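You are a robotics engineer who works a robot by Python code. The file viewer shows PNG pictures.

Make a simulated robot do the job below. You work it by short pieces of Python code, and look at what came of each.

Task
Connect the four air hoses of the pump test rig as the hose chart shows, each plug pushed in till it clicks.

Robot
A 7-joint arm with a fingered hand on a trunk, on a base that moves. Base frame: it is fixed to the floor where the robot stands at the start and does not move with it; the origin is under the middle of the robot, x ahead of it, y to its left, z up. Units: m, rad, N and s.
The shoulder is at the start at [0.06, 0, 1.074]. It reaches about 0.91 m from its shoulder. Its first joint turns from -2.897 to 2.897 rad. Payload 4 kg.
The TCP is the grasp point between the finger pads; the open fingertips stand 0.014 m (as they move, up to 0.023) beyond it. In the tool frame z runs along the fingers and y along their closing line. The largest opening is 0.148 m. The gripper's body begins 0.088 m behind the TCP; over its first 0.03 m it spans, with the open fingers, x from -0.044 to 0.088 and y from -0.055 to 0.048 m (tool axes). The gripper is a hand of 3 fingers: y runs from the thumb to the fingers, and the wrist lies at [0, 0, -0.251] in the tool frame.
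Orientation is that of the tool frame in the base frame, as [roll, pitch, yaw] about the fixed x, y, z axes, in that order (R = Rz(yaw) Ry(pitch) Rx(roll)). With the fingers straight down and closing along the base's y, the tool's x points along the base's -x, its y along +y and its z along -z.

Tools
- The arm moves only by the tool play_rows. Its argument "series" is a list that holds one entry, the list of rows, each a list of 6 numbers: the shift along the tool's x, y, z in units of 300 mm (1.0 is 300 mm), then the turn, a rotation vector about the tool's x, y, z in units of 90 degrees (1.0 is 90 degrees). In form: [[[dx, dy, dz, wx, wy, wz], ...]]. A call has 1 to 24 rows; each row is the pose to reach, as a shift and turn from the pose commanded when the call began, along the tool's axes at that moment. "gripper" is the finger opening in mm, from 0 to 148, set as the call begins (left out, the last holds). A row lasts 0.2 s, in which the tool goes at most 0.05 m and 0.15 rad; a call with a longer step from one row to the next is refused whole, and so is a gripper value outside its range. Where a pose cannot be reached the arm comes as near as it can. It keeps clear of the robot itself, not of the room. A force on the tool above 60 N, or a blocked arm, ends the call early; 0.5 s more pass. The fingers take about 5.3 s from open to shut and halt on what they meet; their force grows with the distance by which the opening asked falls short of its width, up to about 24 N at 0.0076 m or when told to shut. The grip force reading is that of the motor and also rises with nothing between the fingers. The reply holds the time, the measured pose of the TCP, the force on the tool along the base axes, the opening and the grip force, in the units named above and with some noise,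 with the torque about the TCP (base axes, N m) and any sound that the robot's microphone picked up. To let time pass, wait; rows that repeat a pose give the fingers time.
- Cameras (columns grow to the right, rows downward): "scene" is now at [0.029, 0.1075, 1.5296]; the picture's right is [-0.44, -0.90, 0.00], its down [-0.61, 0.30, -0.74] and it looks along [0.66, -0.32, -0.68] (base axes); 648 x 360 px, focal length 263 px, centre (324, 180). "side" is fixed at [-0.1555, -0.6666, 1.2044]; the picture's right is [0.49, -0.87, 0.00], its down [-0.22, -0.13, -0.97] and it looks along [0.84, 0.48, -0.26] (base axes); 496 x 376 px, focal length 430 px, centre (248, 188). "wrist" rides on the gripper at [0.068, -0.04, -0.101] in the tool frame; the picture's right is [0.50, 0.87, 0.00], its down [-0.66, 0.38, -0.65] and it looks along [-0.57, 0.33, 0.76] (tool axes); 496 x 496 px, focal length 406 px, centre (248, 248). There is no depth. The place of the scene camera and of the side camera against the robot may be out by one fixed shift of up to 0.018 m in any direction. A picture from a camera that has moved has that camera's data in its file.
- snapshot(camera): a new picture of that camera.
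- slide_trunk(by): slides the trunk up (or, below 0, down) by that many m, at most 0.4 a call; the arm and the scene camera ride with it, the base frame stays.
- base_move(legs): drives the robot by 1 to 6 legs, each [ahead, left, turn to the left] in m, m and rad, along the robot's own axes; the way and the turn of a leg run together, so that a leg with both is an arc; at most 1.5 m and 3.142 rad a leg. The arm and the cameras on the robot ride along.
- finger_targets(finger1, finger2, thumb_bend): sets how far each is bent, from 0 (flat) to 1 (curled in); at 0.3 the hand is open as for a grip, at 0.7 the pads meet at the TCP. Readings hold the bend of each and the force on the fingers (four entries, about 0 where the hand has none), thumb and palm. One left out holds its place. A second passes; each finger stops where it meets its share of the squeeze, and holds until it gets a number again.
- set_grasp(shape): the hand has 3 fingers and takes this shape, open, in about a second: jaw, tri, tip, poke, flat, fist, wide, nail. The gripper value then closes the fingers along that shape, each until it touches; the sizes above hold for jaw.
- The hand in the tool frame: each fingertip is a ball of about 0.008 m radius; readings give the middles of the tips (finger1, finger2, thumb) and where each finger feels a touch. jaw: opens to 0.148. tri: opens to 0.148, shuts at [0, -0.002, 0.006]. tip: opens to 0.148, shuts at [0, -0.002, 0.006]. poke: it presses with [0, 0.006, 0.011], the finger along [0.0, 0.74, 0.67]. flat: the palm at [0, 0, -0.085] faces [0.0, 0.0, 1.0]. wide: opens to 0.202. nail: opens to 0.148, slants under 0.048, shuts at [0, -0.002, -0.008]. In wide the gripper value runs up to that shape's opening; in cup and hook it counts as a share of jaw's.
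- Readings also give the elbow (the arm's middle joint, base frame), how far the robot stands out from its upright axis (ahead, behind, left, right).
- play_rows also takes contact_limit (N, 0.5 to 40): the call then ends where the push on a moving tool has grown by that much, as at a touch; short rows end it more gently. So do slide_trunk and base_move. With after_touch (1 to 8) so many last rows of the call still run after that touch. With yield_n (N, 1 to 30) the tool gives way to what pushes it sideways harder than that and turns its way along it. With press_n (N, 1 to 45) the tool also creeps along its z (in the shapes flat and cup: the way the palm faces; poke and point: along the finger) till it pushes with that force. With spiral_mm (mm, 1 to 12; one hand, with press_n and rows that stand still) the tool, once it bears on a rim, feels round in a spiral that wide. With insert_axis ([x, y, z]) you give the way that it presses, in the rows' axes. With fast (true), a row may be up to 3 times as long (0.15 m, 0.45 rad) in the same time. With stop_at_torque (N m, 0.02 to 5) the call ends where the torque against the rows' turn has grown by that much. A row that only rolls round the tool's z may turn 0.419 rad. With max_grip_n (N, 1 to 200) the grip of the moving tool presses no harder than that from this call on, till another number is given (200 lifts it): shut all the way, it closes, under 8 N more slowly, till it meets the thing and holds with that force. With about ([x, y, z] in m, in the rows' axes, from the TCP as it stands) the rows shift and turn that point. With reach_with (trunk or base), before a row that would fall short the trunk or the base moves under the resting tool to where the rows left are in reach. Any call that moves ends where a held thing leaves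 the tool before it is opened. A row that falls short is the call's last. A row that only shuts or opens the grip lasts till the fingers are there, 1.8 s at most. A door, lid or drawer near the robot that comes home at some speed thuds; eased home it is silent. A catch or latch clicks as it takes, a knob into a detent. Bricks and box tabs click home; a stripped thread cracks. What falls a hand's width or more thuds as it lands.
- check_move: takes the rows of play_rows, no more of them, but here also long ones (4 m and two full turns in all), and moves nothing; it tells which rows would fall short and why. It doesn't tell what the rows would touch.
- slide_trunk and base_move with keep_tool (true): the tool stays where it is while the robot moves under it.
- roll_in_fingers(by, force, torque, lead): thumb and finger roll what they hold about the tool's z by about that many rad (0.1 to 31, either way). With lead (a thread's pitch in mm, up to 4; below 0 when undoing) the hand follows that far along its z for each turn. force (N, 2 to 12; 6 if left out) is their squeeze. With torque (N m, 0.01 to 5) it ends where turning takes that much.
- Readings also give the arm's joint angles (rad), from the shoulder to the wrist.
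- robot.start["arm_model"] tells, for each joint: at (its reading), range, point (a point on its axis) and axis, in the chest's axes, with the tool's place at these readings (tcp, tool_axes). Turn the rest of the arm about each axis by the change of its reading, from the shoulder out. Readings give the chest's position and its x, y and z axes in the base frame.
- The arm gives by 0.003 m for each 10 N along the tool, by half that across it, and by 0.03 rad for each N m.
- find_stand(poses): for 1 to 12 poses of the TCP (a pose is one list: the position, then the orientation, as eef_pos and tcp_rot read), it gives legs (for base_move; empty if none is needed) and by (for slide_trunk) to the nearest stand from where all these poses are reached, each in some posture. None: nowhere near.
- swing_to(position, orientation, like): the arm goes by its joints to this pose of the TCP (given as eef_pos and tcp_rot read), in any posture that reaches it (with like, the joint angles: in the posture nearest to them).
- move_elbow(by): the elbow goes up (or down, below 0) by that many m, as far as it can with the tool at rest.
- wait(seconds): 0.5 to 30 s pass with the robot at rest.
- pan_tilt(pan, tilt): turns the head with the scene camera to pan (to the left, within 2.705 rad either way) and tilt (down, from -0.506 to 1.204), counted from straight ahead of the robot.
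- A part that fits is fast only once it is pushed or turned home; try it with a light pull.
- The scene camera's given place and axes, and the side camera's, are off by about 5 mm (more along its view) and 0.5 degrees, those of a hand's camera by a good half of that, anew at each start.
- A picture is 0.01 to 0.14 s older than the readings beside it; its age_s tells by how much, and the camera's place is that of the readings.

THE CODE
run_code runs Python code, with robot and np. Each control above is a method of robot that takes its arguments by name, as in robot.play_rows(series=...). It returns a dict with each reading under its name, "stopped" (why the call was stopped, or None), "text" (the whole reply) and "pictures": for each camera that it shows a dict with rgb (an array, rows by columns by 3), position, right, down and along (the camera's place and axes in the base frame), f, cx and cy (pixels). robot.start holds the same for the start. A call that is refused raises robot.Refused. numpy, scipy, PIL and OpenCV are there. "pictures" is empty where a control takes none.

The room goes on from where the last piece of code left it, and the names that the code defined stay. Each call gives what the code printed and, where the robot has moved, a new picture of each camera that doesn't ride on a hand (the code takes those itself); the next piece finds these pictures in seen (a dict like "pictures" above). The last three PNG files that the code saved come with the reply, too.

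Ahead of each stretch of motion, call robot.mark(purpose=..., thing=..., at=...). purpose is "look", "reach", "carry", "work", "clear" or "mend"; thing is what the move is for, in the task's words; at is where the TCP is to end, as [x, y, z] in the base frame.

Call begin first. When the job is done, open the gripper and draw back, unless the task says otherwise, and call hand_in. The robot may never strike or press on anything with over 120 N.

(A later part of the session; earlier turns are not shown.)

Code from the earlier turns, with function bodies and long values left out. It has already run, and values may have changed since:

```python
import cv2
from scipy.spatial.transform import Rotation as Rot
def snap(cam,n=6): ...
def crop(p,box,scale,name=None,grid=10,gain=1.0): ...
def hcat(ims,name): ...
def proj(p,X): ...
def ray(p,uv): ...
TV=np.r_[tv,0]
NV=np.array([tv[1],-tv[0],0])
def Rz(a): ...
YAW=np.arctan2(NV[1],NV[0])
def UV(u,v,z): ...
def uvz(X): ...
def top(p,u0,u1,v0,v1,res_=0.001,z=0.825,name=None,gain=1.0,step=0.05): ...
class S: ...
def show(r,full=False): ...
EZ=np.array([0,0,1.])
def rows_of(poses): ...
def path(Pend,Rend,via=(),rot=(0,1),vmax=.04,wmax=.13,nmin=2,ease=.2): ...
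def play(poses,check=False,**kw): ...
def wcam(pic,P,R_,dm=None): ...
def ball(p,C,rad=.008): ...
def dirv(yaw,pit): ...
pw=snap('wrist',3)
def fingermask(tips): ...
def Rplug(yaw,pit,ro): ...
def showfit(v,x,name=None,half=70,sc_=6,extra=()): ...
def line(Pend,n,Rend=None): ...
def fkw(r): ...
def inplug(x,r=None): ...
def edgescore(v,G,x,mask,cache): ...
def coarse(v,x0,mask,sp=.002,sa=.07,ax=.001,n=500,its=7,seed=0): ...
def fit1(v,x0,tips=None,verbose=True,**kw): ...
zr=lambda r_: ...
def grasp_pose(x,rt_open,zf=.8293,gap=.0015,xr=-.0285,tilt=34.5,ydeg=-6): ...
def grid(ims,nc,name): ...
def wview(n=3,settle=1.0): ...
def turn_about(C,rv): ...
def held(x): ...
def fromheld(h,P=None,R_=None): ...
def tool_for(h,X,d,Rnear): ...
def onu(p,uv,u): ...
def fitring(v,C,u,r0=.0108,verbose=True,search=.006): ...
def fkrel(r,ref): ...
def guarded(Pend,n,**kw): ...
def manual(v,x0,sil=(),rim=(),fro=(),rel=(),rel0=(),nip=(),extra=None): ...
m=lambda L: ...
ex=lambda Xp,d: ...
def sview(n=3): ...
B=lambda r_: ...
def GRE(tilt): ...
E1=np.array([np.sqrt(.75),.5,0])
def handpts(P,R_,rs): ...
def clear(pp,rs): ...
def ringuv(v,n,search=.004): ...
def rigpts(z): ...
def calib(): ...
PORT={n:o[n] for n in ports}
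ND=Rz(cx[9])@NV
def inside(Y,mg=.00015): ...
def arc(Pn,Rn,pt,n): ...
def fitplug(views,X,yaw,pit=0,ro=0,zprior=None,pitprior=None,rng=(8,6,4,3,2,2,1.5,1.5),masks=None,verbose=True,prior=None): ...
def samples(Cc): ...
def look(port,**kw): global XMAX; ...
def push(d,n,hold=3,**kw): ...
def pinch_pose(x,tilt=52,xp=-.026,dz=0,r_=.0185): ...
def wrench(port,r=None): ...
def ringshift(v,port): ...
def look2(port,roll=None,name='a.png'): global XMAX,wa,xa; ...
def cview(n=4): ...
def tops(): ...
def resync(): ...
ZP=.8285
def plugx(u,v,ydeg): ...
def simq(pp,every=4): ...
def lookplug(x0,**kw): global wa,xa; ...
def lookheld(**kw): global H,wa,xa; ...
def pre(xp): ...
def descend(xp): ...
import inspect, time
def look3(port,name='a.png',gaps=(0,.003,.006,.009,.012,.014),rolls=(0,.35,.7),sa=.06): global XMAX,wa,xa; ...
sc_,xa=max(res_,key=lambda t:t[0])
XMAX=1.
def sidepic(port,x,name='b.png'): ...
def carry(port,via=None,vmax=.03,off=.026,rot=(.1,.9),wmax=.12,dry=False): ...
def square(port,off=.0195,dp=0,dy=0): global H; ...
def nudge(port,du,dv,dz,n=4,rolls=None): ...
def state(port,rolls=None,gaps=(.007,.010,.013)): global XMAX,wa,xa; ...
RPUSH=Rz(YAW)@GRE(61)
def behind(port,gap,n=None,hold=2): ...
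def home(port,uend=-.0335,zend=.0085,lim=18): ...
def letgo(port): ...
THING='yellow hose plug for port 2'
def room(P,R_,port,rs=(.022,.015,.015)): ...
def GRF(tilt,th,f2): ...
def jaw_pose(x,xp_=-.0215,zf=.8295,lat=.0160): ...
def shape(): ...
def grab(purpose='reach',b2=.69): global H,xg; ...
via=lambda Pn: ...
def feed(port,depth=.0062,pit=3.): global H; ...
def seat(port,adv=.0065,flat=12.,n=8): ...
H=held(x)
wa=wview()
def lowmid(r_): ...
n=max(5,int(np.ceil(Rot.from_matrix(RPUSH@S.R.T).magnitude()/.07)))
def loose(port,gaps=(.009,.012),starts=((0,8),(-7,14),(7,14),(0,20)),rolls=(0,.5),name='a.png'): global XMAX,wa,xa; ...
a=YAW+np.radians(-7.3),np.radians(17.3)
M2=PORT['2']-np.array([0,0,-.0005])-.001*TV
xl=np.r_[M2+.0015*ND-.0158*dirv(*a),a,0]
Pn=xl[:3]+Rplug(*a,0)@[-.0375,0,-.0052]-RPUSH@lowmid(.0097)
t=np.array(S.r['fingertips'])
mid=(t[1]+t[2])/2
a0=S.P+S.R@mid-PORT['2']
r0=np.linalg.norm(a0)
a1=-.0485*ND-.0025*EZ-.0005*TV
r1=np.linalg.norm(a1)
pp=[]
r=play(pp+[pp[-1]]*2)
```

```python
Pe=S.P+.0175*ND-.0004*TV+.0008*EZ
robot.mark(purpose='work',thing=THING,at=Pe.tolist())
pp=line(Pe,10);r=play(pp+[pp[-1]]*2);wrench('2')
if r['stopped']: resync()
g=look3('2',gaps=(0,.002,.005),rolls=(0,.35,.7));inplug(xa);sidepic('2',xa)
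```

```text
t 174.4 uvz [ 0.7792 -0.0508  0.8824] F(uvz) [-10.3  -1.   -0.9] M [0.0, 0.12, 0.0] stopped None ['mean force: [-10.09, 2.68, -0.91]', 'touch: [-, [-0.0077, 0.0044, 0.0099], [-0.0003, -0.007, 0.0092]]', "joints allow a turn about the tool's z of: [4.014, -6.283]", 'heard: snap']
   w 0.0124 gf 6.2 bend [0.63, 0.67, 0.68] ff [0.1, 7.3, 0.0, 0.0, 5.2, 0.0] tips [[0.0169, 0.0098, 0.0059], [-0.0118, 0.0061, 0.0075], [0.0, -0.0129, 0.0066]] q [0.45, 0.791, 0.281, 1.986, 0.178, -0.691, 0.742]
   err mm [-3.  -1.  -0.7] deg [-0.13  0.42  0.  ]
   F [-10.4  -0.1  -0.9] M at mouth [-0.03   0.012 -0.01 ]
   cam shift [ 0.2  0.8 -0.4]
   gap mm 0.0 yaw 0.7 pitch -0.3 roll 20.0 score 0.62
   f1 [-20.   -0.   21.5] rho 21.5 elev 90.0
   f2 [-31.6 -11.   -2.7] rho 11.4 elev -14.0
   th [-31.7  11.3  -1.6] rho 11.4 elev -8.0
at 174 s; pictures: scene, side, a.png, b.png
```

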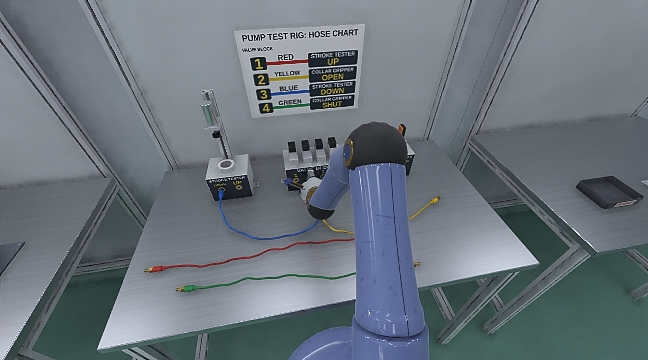

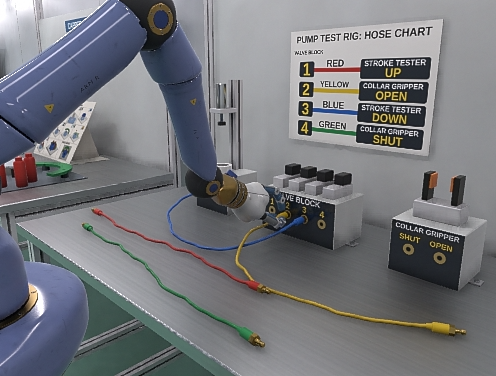

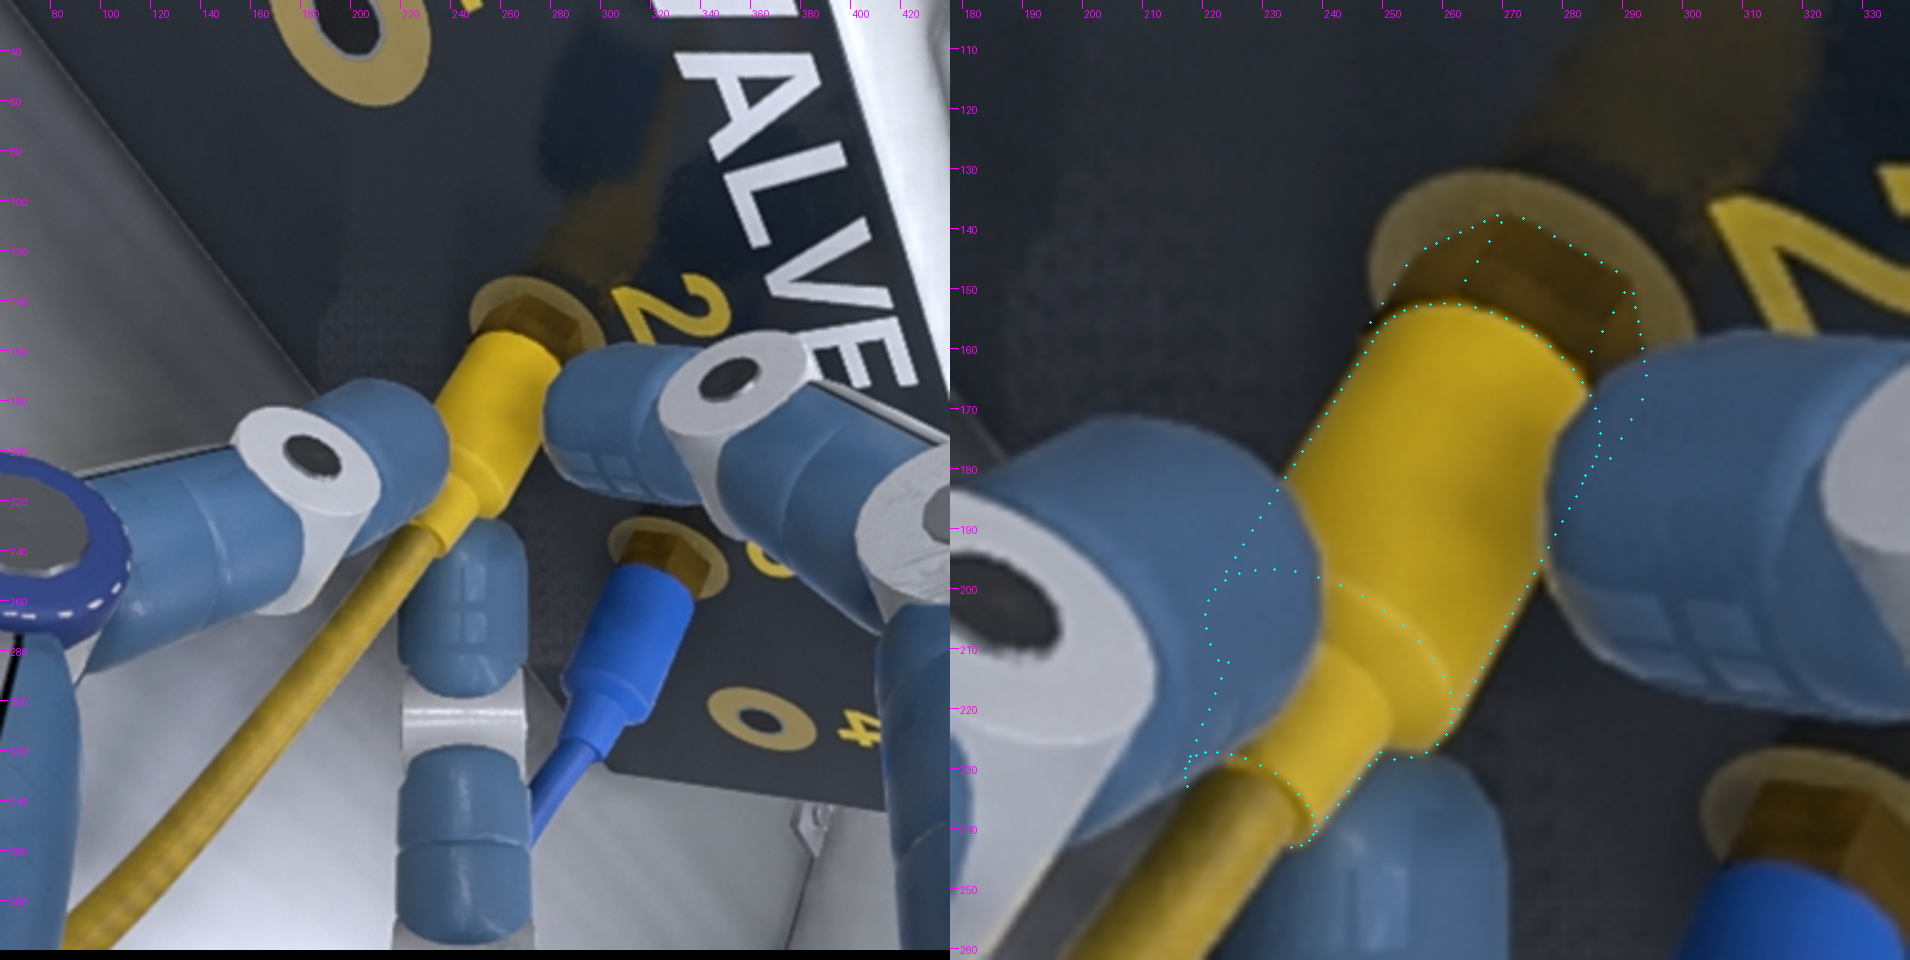

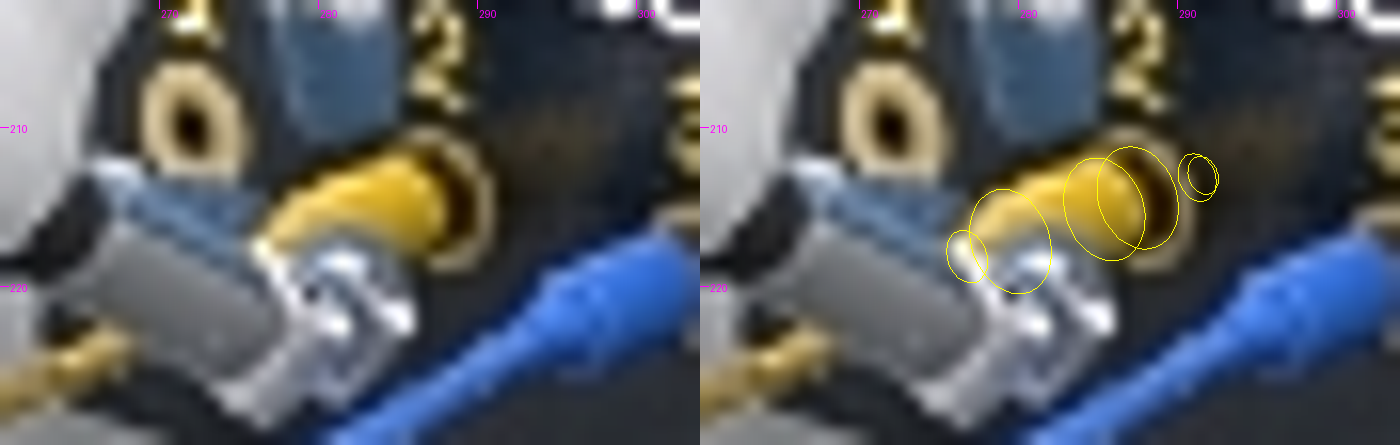

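```python
def pull(port,d=.013):
    Pn=S.P-d*ND
    robot.mark(purpose='work',thing=THING,at=Pn.tolist())
    pp=line(Pn,4);r=play(pp+[pp[-1]]*2);wrench(port)
    if r['stopped']: resync()
    g=look3(port,gaps=(0,.002,.005),rolls=(xa[5],));inplug(xa);return g
g=pull('2')
def tops(v0=-.68,v1=.52):
    a=top(cview(),.37,.85,v0,v1,.0007,z=.8265);b=top(sview(4),.37,.85,v0,v1,.0007,z=.8265);grid([a,b],1,'b.png')
tops()
```

```text
t 175.7 uvz [ 0.7697 -0.05    0.8819] F(uvz) [ 0.1 -0.6  0. ] M [0.0, -0.01, 0.01] stopped stopped in row 6: the held thing left the tool; the commanded pose is now the measured one ['mean force: [-0.13, 0.02, 0.0]', "joints allow a turn about the tool's z of: [4.014, -6.283]", 'stopped in row 6: the held thing left the tool; the commanded pose is now the measured one']
   w 0.0127 gf 0.0 bend [0.63, 0.68, 0.68] ff [0.1, 0.0, 0.0, 0.0, 0.0, 0.0] tips [[0.0169, 0.0098, 0.0059], [-0.0083, 0.0076, 0.0066], [0.0, -0.0129, 0.0066]] q [0.456, 0.778, 0.284, 2.025, 0.169, -0.724, 0.752]
   err mm [ 0.5 -0.1 -1.2] deg [-0.14  0.04 -0.11]
   F [-0.1 -0.   0. ] M at mouth [ 0.003 -0.01   0.011]
   cam shift [0.6 0.1 0.8]
   gap mm -0.0 yaw 0.7 pitch 0.1 roll 20.0 score 0.67
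   f1 [-32.3  -1.   21.3] rho 21.3 elev 87.0
   f2 [-43.  -11.6   0.9] rho 11.6 elev 5.0
   th [-44.1  10.3  -1.8] rho 10.5 elev -10.0
at 176 s; pictures: scene, side, a.png, b.png
```

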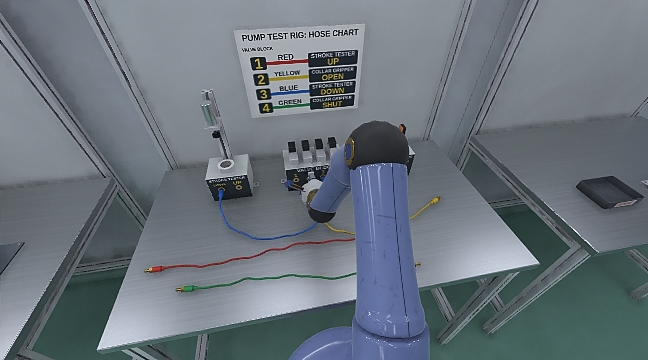

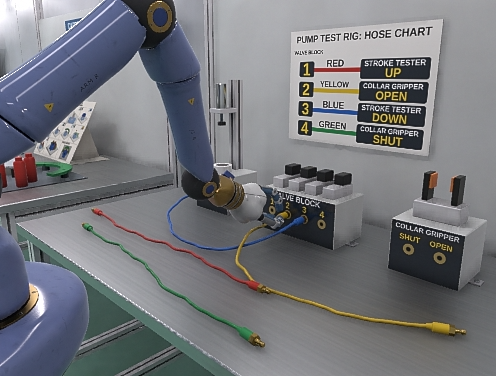

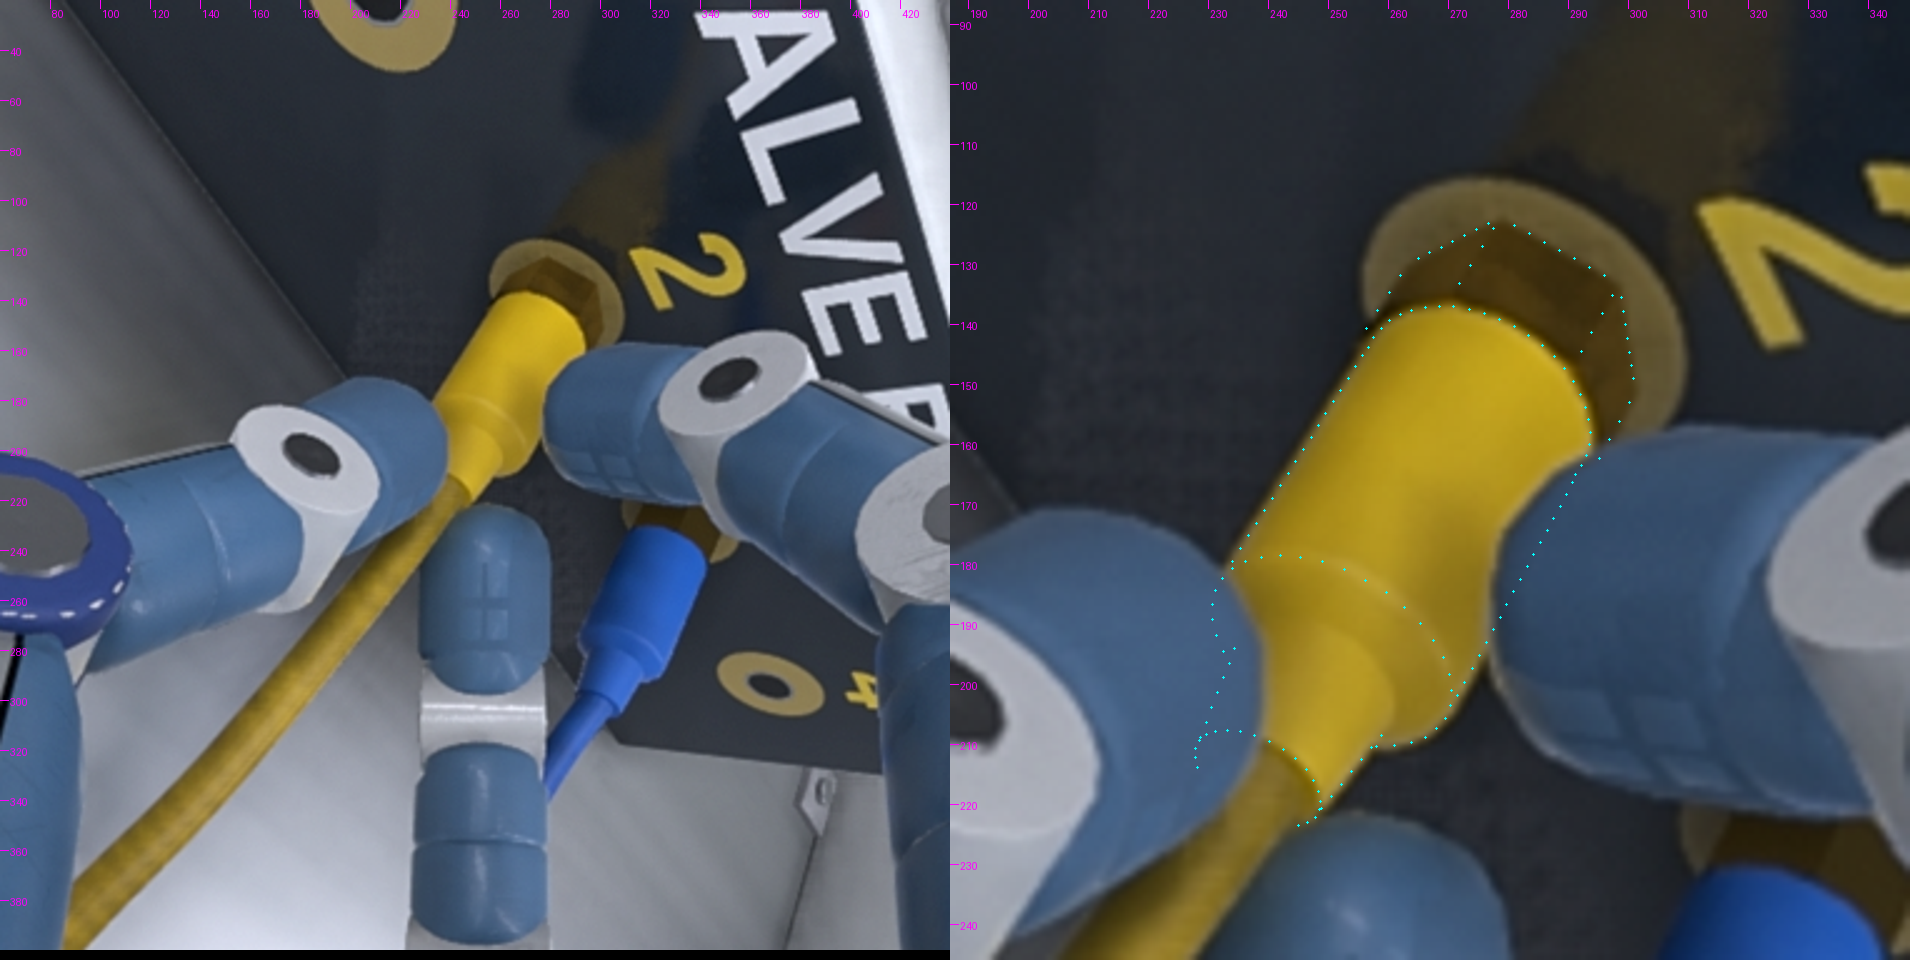

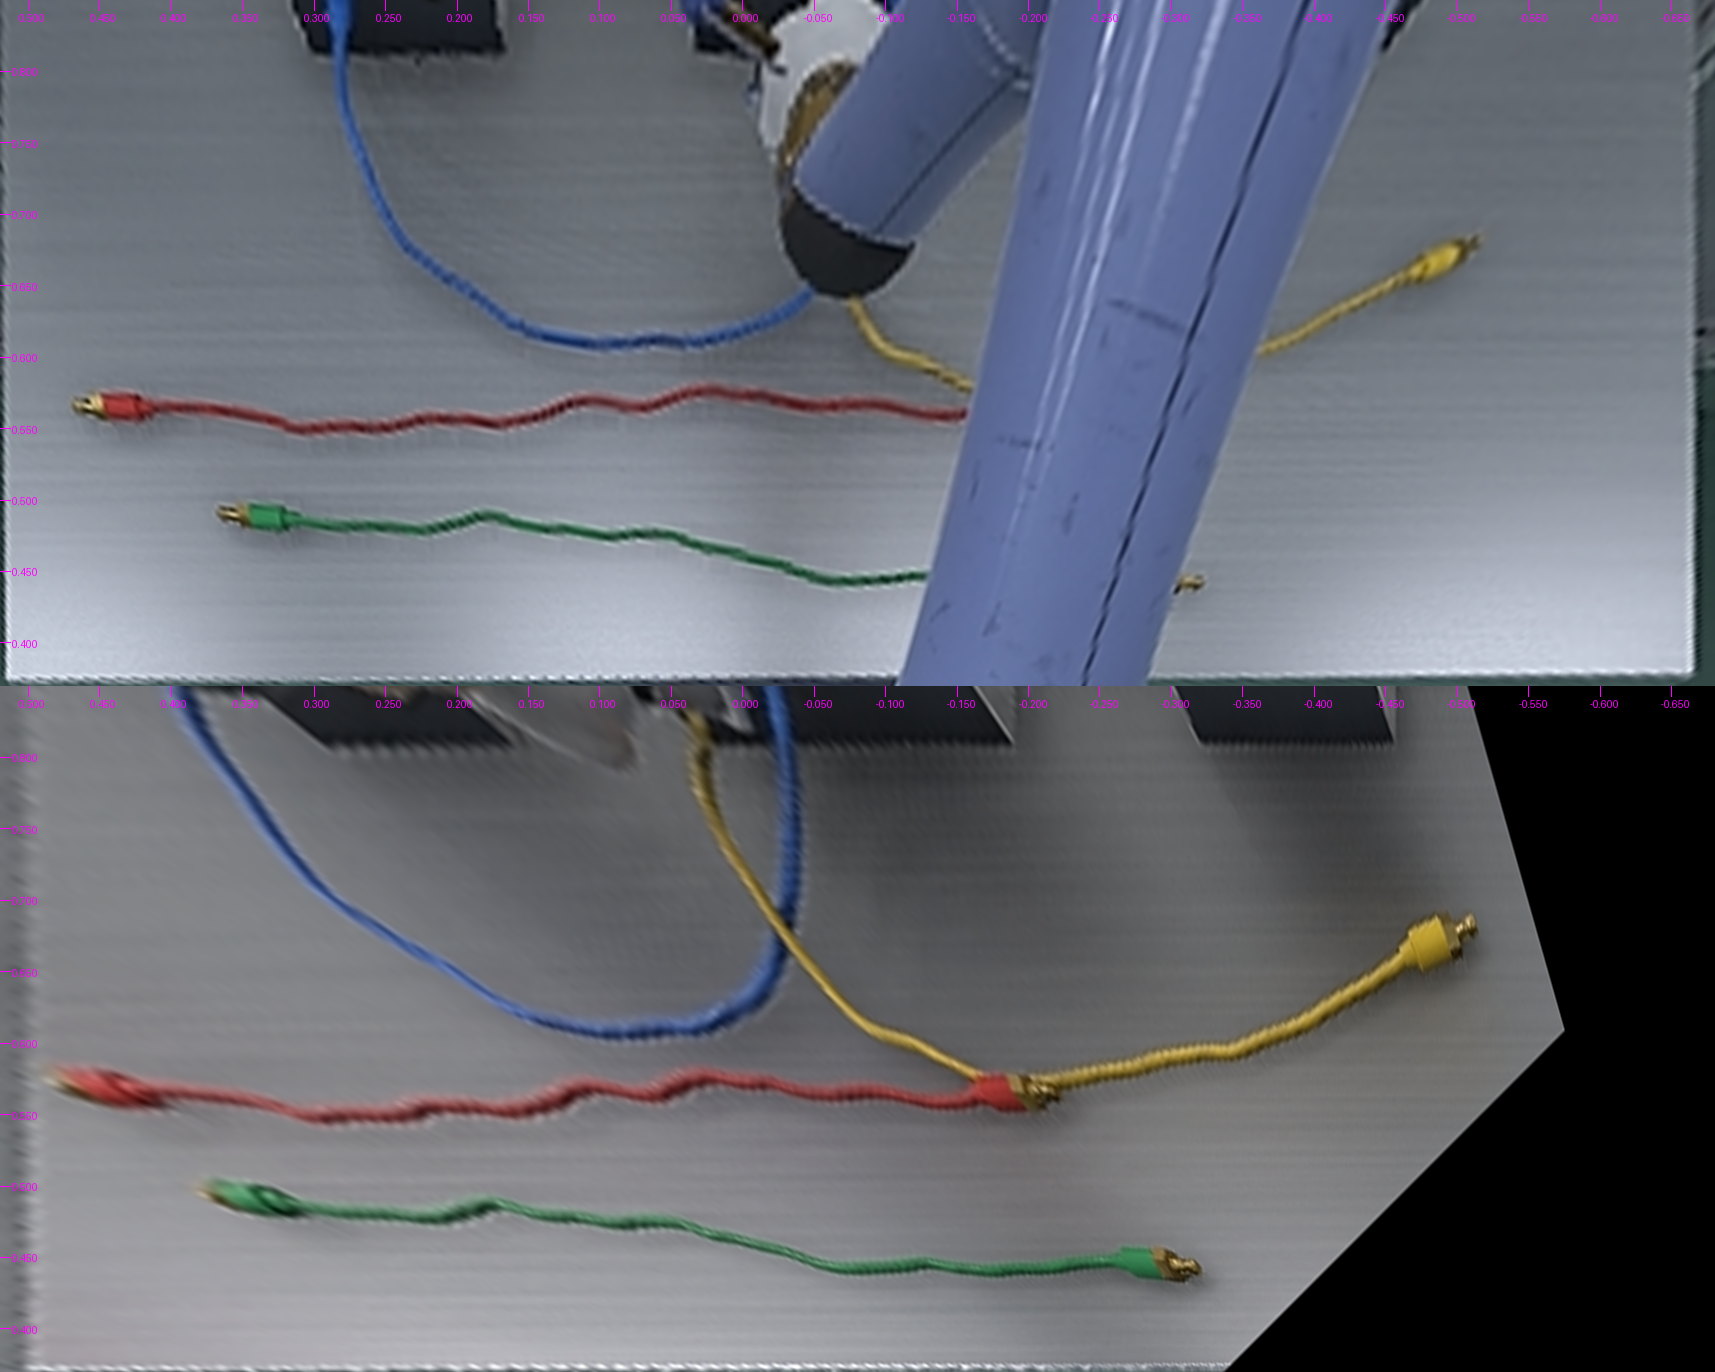

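```python
TILT=53;RO=.016
def jaw_pose(x,xp_=-.0365,zf=.8295):
    R_=Rz(x[3])@GRE(TILT);X=x[:3]+Rz(x[3])@[xp_,0,0];P=X-R_@lowmid(.012);P[2]=zf-(R_@lowmid(RO))[2];return P,R_
def pre(xp):
    Pg,Rg=jaw_pose(xp);return Pg-.010*dirv(xp[3],0)+[0,0,.013],Rg,Pg
def shape():
    r=robot.finger_targets(finger1=0.615,finger2=0.66,thumb_bend=0.652);show(r);return r
robot.mark(purpose='clear',thing=THING,at=S.P.tolist())
r=shape()
THING='yellow hose plug for OPEN'
xp=plugx(.669,-.484,-65);Pp,Rg,Pg=pre(xp)
pp=path(Pp,Rg,via=[S.P-.025*ND+[0,0,.05],UV(.68,-.28,.945),Pp-.03*dirv(xp[3],0)+[0,0,.05]],vmax=.04,wmax=.12,rot=(.08,.88));clear(pp,[.024,.016,.016])
t=robot.check_move(series=[rows_of(pp)])['text'];print(t);simq(pp);assert t.startswith('every')
robot.mark(purpose='reach',thing=THING,at=Pg.tolist())
r=play(pp,max_grip_n=10);lookplug(xp,sp=.004,sa=.1)
```

```text
t 176.5 uvz [ 0.7695 -0.0499  0.8818] F(uvz) [0.5 0.  0. ] M [-0.02, 0.01, 0.01] stopped None ['mean force: [0.3, 0.16, -0.35]']
   w 0.0213 gf 0.1 bend [0.61, 0.66, 0.65] ff [0.0, 0.0, 0.0, 0.0, 0.0, 0.1] tips [[0.0208, 0.0117, 0.006], [-0.0135, 0.0079, 0.0058], [0.0005, -0.018, 0.0062]] q [0.456, 0.778, 0.284, 2.025, 0.169, -0.724, 0.75]
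   err mm [-0.3  0.9 -1.1] deg [0.02 0.03 0.1 ]
rows 18 lowest body 0.865 ('palm', 17) lowest 0.834 ('f2', 17) max u 0.792 ('f1', 0)
every row is in reach
fingertips at the last pose, as now bent (base frame): [[0.517, -0.634, 0.868], [0.501, -0.618, 0.842], [0.529, -0.612, 0.841]]
   [ 0.53  0.59  0.28  2.17  0.2  -0.68  0.79] elbow [ 0.36 -0.12  1.33] 0.0
   [ 0.52  0.51  0.13  2.19  0.57 -0.62  0.72] elbow [ 0.34 -0.12  1.35] 0.0
   [ 0.5   0.58 -0.03  2.04  1.04 -0.58  0.52] elbow [ 0.35 -0.12  1.34] 0.0
   [ 0.62  0.81 -0.1   1.79  1.19 -0.54  0.45] elbow [ 0.4  -0.17  1.28] 0.0
   [ 0.64  0.87 -0.1   1.75  1.15 -0.53  0.48] elbow [ 0.41 -0.18  1.26] 0.0
t 180.4 uvz [ 0.657  -0.4575  0.8541] F(uvz) [-0.3 -0.3  0.9] M [0.0, 0.0, 0.0] stopped None ["joints allow a turn about the tool's z of: [3.84, -6.283]"]
   w 0.0213 gf 0.1 bend [0.61, 0.66, 0.65] ff [0.1, 0.0, 0.0, 0.0, 0.1, 0.1] tips [[0.0208, 0.0117, 0.006], [-0.0135, 0.0079, 0.0058], [0.0005, -0.018, 0.0062]] q [0.614, 0.869, -0.134, 1.751, 1.145, -0.515, 0.506]
   err mm [-0.   0.9  1.9] deg [0.06 0.02 0.13]
free fit [ 0.6728 -0.4989  0.8302] -0.7
plug [ 0.6725 -0.5004  0.8288] yaw -65.04 pitch 0.18 roll -0.3 score 0.65
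   f1 [-25.4   4.   39. ] rho 39.2 elev 84.0
   f2 [-44.6  -9.9  13.9] rho 17.0 elev 55.0
   th [-44.8  19.6  13. ] rho 23.5 elev 34.0
at 180 s; pictures: scene, side, a.png
```

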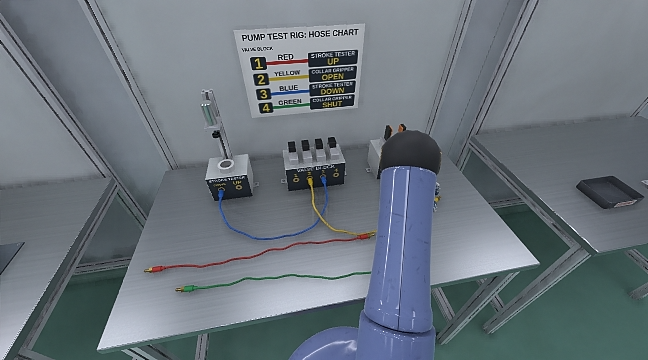

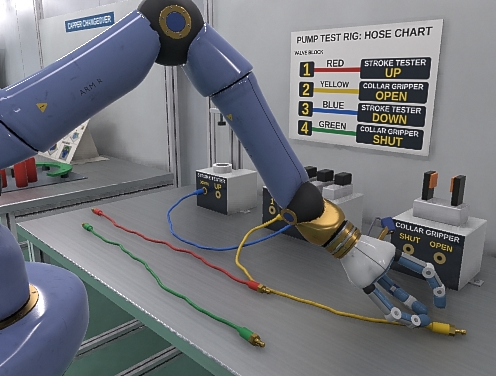

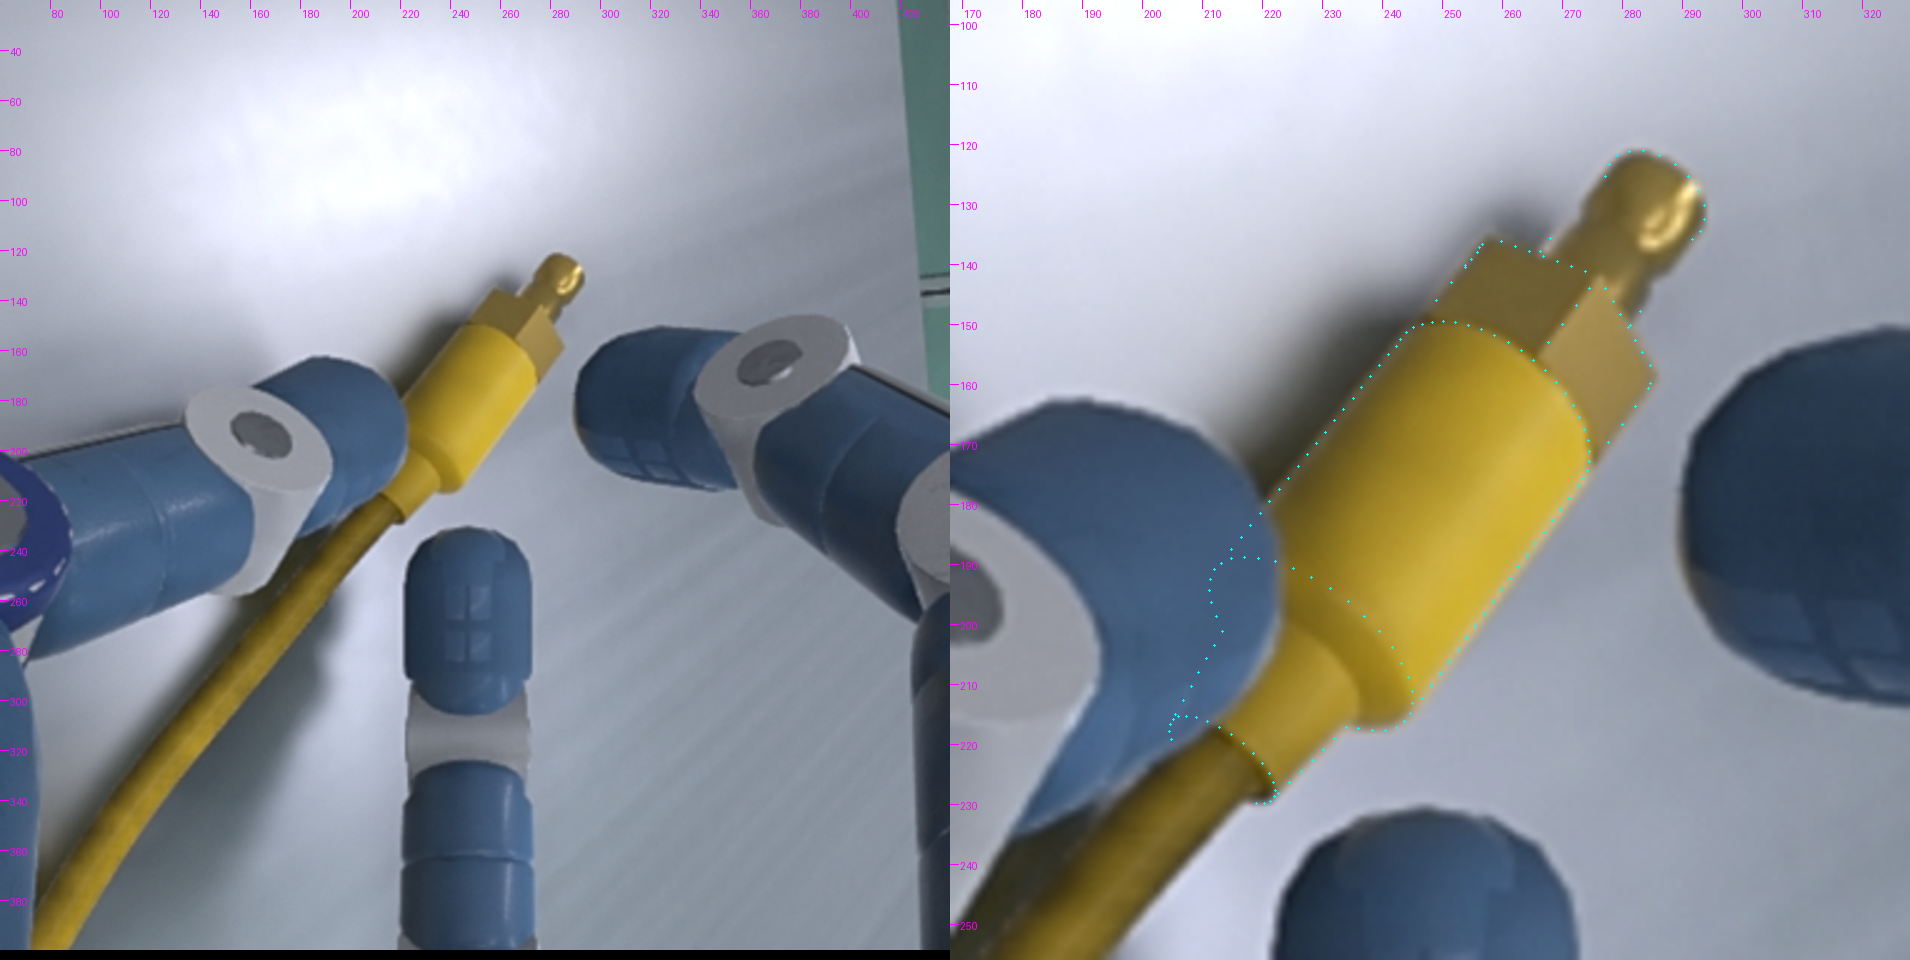

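```python
def grab(purpose='reach',b2=.72,bt=.70):
    global H,xg
    xg=xa.copy();Pg,Rg=jaw_pose(xg,zf=ZP)
    robot.mark(purpose=purpose,thing=THING,at=Pg.tolist())
    ref=(S.P.copy(),S.R.copy(),S.r)
    pp=path(Pg+[0,0,.004],Rg,via=[Pg+[0,0,.009]-.002*dirv(xg[3],0)],vmax=.0055,rot=(0,.7))+[(Pg+[0,0,z],Rg) for z in(.003,.002,.001,0,-.001,-.002,-.003)]
    r=play(pp,contact_limit=2.5);Pm=fkrel(r,ref)
    if r['stopped']: S.P=Pg.copy();S.P[2]=Pm[2]
    print('   touch at mm',(uvz(Pm-Pg)*1000).round(1))
    assert np.linalg.norm(Pm-Pg)<.0035
    r=robot.finger_targets(finger2=b2,thumb_bend=bt);show(r)
    H=held(xg);lookheld(sp=.003,sa=.12,ax=.003)
grab()
```

```text
t 182.6 uvz [ 0.6578 -0.465   0.8391] F(uvz) [0.1 0.2 2.3] M [-0.01, 0.0, 0.0] stopped stopped in row 8: the force on the tool changed by as much as was asked; the commanded pose now lies on the row's line, as far along as the tool got ['touch: [-, -, [-0.0055, -0.0182, 0.0149]]', "joints allow a turn about the tool's z of: [3.665, -6.283]", "stopped in row 8: the force on the tool changed by as much as was asked; the commanded pose now lies on the row's line, as far along as the tool got"]
   w 0.0205 gf 0.1 bend [0.61, 0.66, 0.66] ff [0.0, 0.0, 0.0, 0.0, 1.9, 0.1] tips [[0.0208, 0.0117, 0.006], [-0.0135, 0.0079, 0.0058], [0.0002, -0.0172, 0.0052]] q [0.634, 0.906, -0.131, 1.726, 1.103, -0.515, 0.541]
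   err mm [1.1 1.6 3.9] deg [ 0.02 -0.08  0.28]
   touch at mm [ 0.2 -0.8  1.5]
t 183.8 uvz [ 0.6581 -0.4664  0.8388] F(uvz) [0.  0.2 0.2] M [0.02, 0.02, -0.01] stopped None ['mean force: [0.01, 0.18, 0.7]', 'touch: [-, [-0.0059, 0.0023, 0.0087], [-0.004, -0.0028, 0.0078]]']
   w 0.0136 gf 3.8 bend [0.61, 0.68, 0.7] ff [0.1, 4.1, 0.0, 0.0, 3.3, 0.0] tips [[0.0208, 0.0117, 0.006], [-0.0097, 0.0089, 0.0062], [0.0003, -0.0079, 0.0065]] q [0.634, 0.908, -0.131, 1.726, 1.103, -0.515, 0.539]
   err mm [ 1.3  0.2 -0.9] deg [ 0.   -0.14  0.34]
plug [ 0.6747 -0.5004  0.8324] yaw -61.81 pitch -1.87 roll 0.2 score 0.54
   f1 [-19.8  -0.6  22.1] rho 22.1 elev 88.0
   f2 [-36.4 -12.5  -0.8] rho 12.5 elev -4.0
   th [-34.9   7.   -0.7] rho 7.1 elev -6.0
at 184 s; pictures: scene, side, a.png
```

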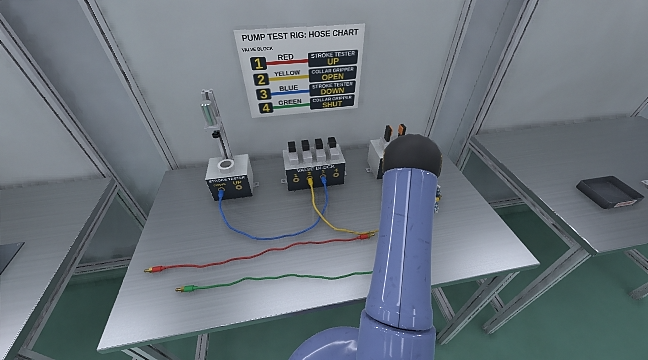

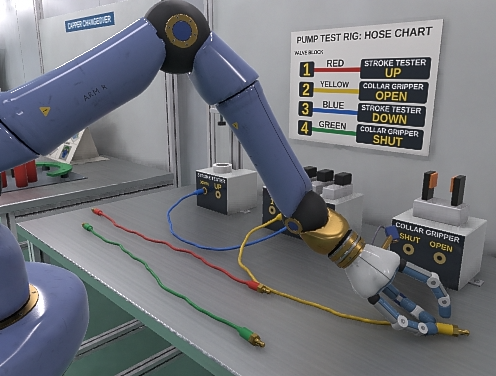

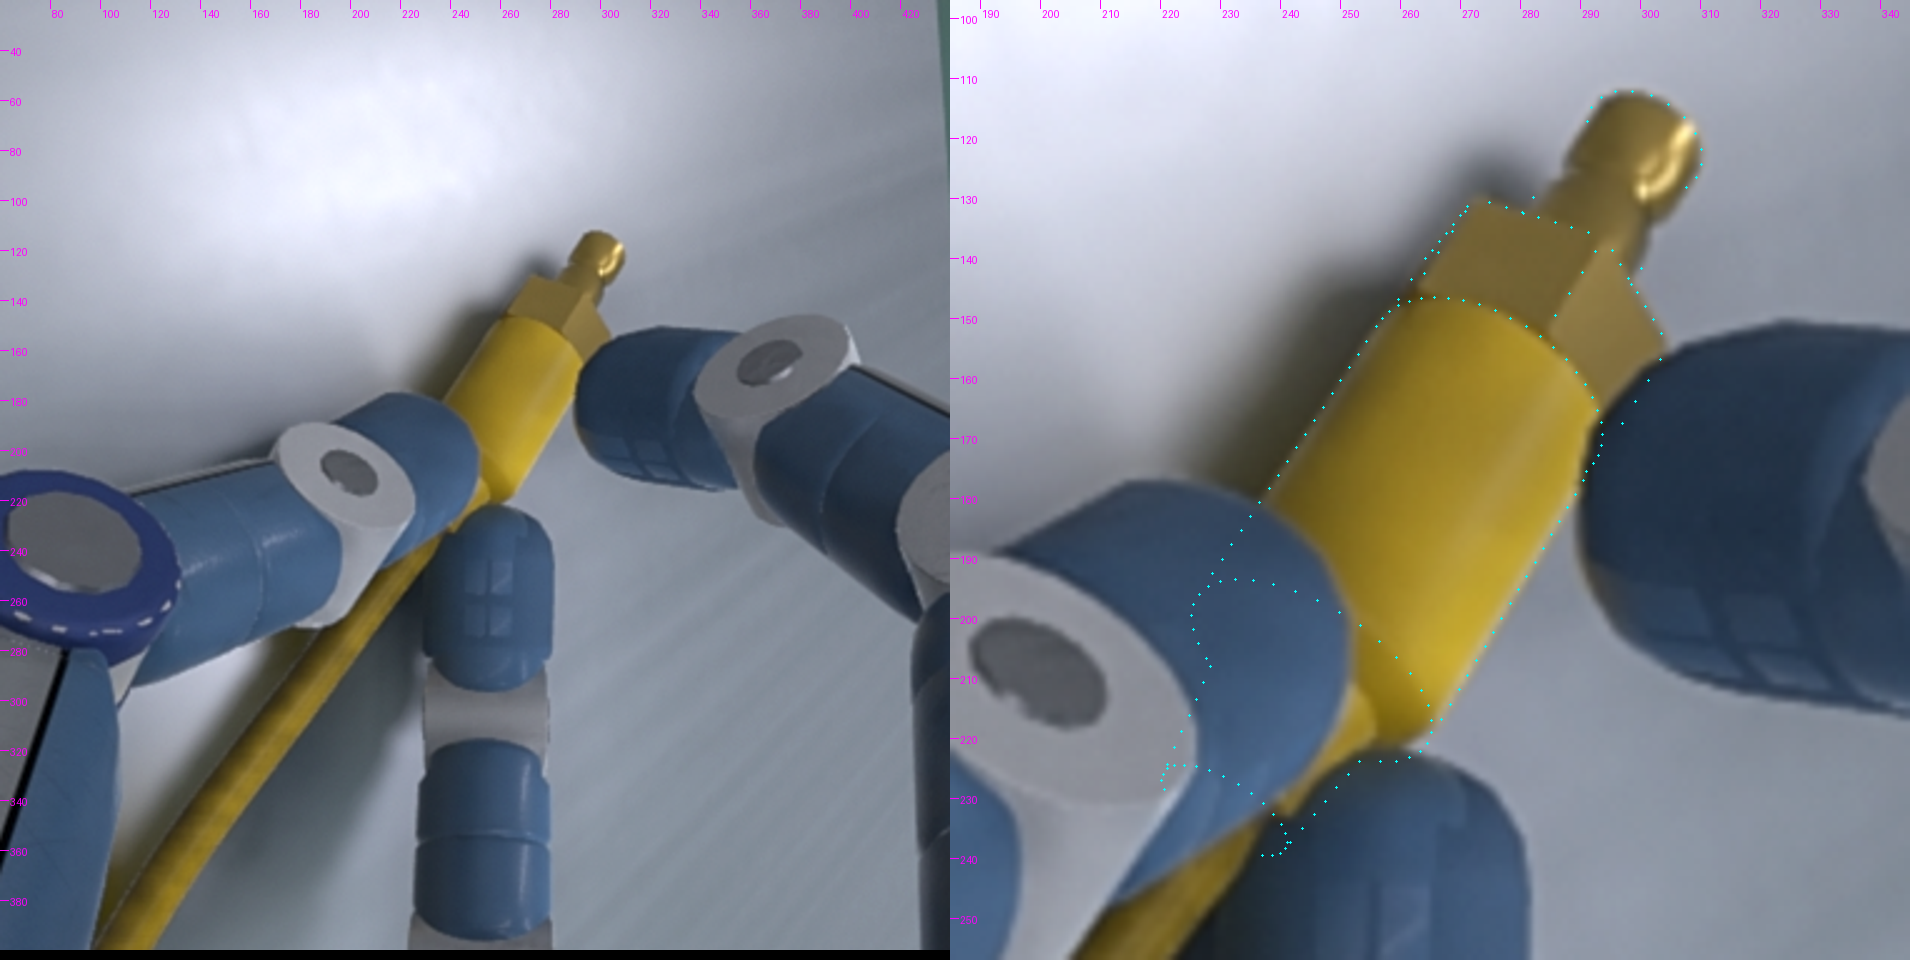

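```python
def fitheld(x0,bench=False,name='a.png',sp=.002,sa=.08,new=True):
    """plug tied between thumb and finger2"""
    global wa,xa,H
    if new: wa=wview()
    T=S.P+np.array(S.r['fingertips'])@S.R.T;mid=(T[1]+T[2])/2;lat=T[2]-T[1];D=np.linalg.norm(lat);lat/=D;mask=fingermask(S.r['fingertips']);c=[]
    q=wcam(pw,np.zeros(3),np.eye(3));cv2.fillConvexPoly(mask,proj(q,ball(q,np.array(S.r['fingertips'][1]),.0086)).astype(np.int32),1)
    def pr(x):
        d=dirv(*x[3:5]);o=mid-x[:3];o=o-d*(o@d)
        return np.r_[np.ones(12)*(o@lat+.0003)/.0012,np.ones(12)*(x[2]-ZP)/.002*bench]
    for k,ro in enumerate((0,.35,-.35)):
        x=np.array(x0,float);x[5]+=ro;x=coarse(wa,x,mask,seed=k,n=350,sp=sp,sa=sa,ax=.003)
        x=fitplug([wa],x[:3],*x[3:],masks=[mask],rng=(2,1.5,1.25,1.25,1.25),verbose=False,prior=pr);c.append((fitplug.score,x))
    sc_,xa=max(c,key=lambda t:t[0]);H=held(xa)
    xf=fitplug([wa],xa[:3],*xa[3:],masks=[mask],rng=(1.25,1.25),verbose=False)
    print('plug',uvz(xa[:3]),'yaw',np.degrees(xa[3]-YAW).round(1),'pitch',np.degrees(xa[4]).round(1),'roll',np.degrees(xa[5]).round(0),'score',round(sc_,2),'tips apart',round(D*1000,1),'free fit tip off by',(uvz(xf[:3]+.016*dirv(*xf[3:5])-xa[:3]-.016*dirv(*xa[3:5]))*1000).round(1));inplug(xa)
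    hcat([crop(wa,(60,20,440,400),2.2,grid=20,gain=1.2),showfit(wa,xa,half=80)],name)
fitheld(xg,bench=True,new=False)
```

```text
plug [ 0.6743 -0.5038  0.8296] yaw -61.1 pitch -0.7 roll 1.0 score 0.51 tips apart 19.6 free fit tip off by [0.2 3.4 2.6]
   f1 [-22.2   1.6  25.3] rho 25.3 elev 86.0
   f2 [-39.3 -10.1   2.7] rho 10.4 elev 15.0
   th [-37.6   9.4   2.8] rho 9.8 elev 16.0
at 184 s; pictures: a.png
```

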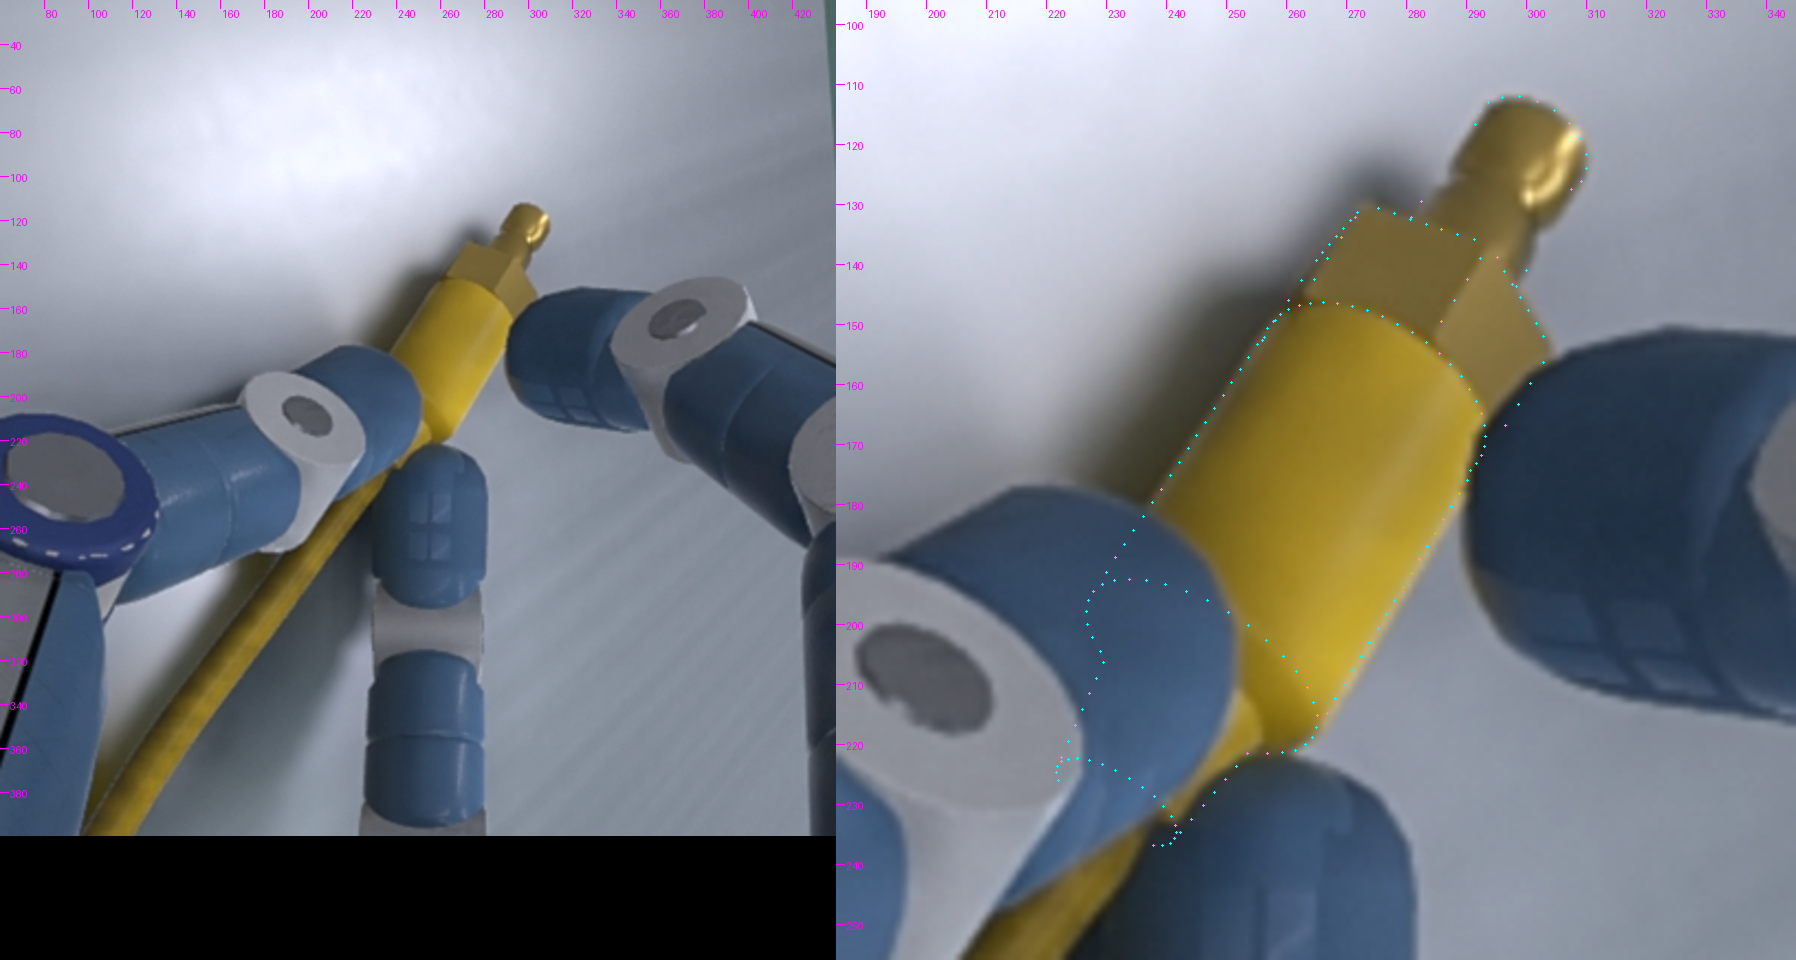

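```python
Pn=S.P+[0,0,.018]
robot.mark(purpose='carry',thing=THING,at=Pn.tolist())
r=play([(S.P+[0,0,z],S.R) for z in(-.002,-.004,-.005,-.005,-.002,.002,.007,.013,.018)])
if r['stopped']: resync()
fitheld(fromheld(H),sp=.003,sa=.15)
```

```text
t 186.0 uvz [ 0.6581 -0.4652  0.8576] F(uvz) [0.4 0.7 0. ] M [-0.01, 0.01, 0.0] stopped None ['touch: [-, [-0.0064, 0.0032, 0.0071], [-0.0047, -0.0029, 0.0087]]', "joints allow a turn about the tool's z of: [3.84, -6.283]"]
   w 0.0133 gf 2.9 bend [0.61, 0.67, 0.71] ff [0.0, 3.7, 0.0, 0.1, 3.2, 0.0] tips [[0.0208, 0.0117, 0.006], [-0.0097, 0.0089, 0.0062], [-0.0001, -0.0063, 0.0057]] q [0.623, 0.864, -0.147, 1.738, 1.148, -0.492, 0.489]
   err mm [ 1.3  1.5 -0.1] deg [ 0.08 -0.05  0.43]
plug [ 0.6751 -0.5036  0.8498] yaw -59.2 pitch 2.8 roll 2.0 score 0.62 tips apart 18.0 free fit tip off by [-0.   2.3  1.7]
   f1 [-20.9   1.5  24.4] rho 24.5 elev 86.0
   f2 [-39.8  -9.5   3. ] rho 10.0 elev 17.0
   th [-37.9   8.3   3.8] rho 9.1 elev 24.0
at 186 s; pictures: scene, side, a.png
```

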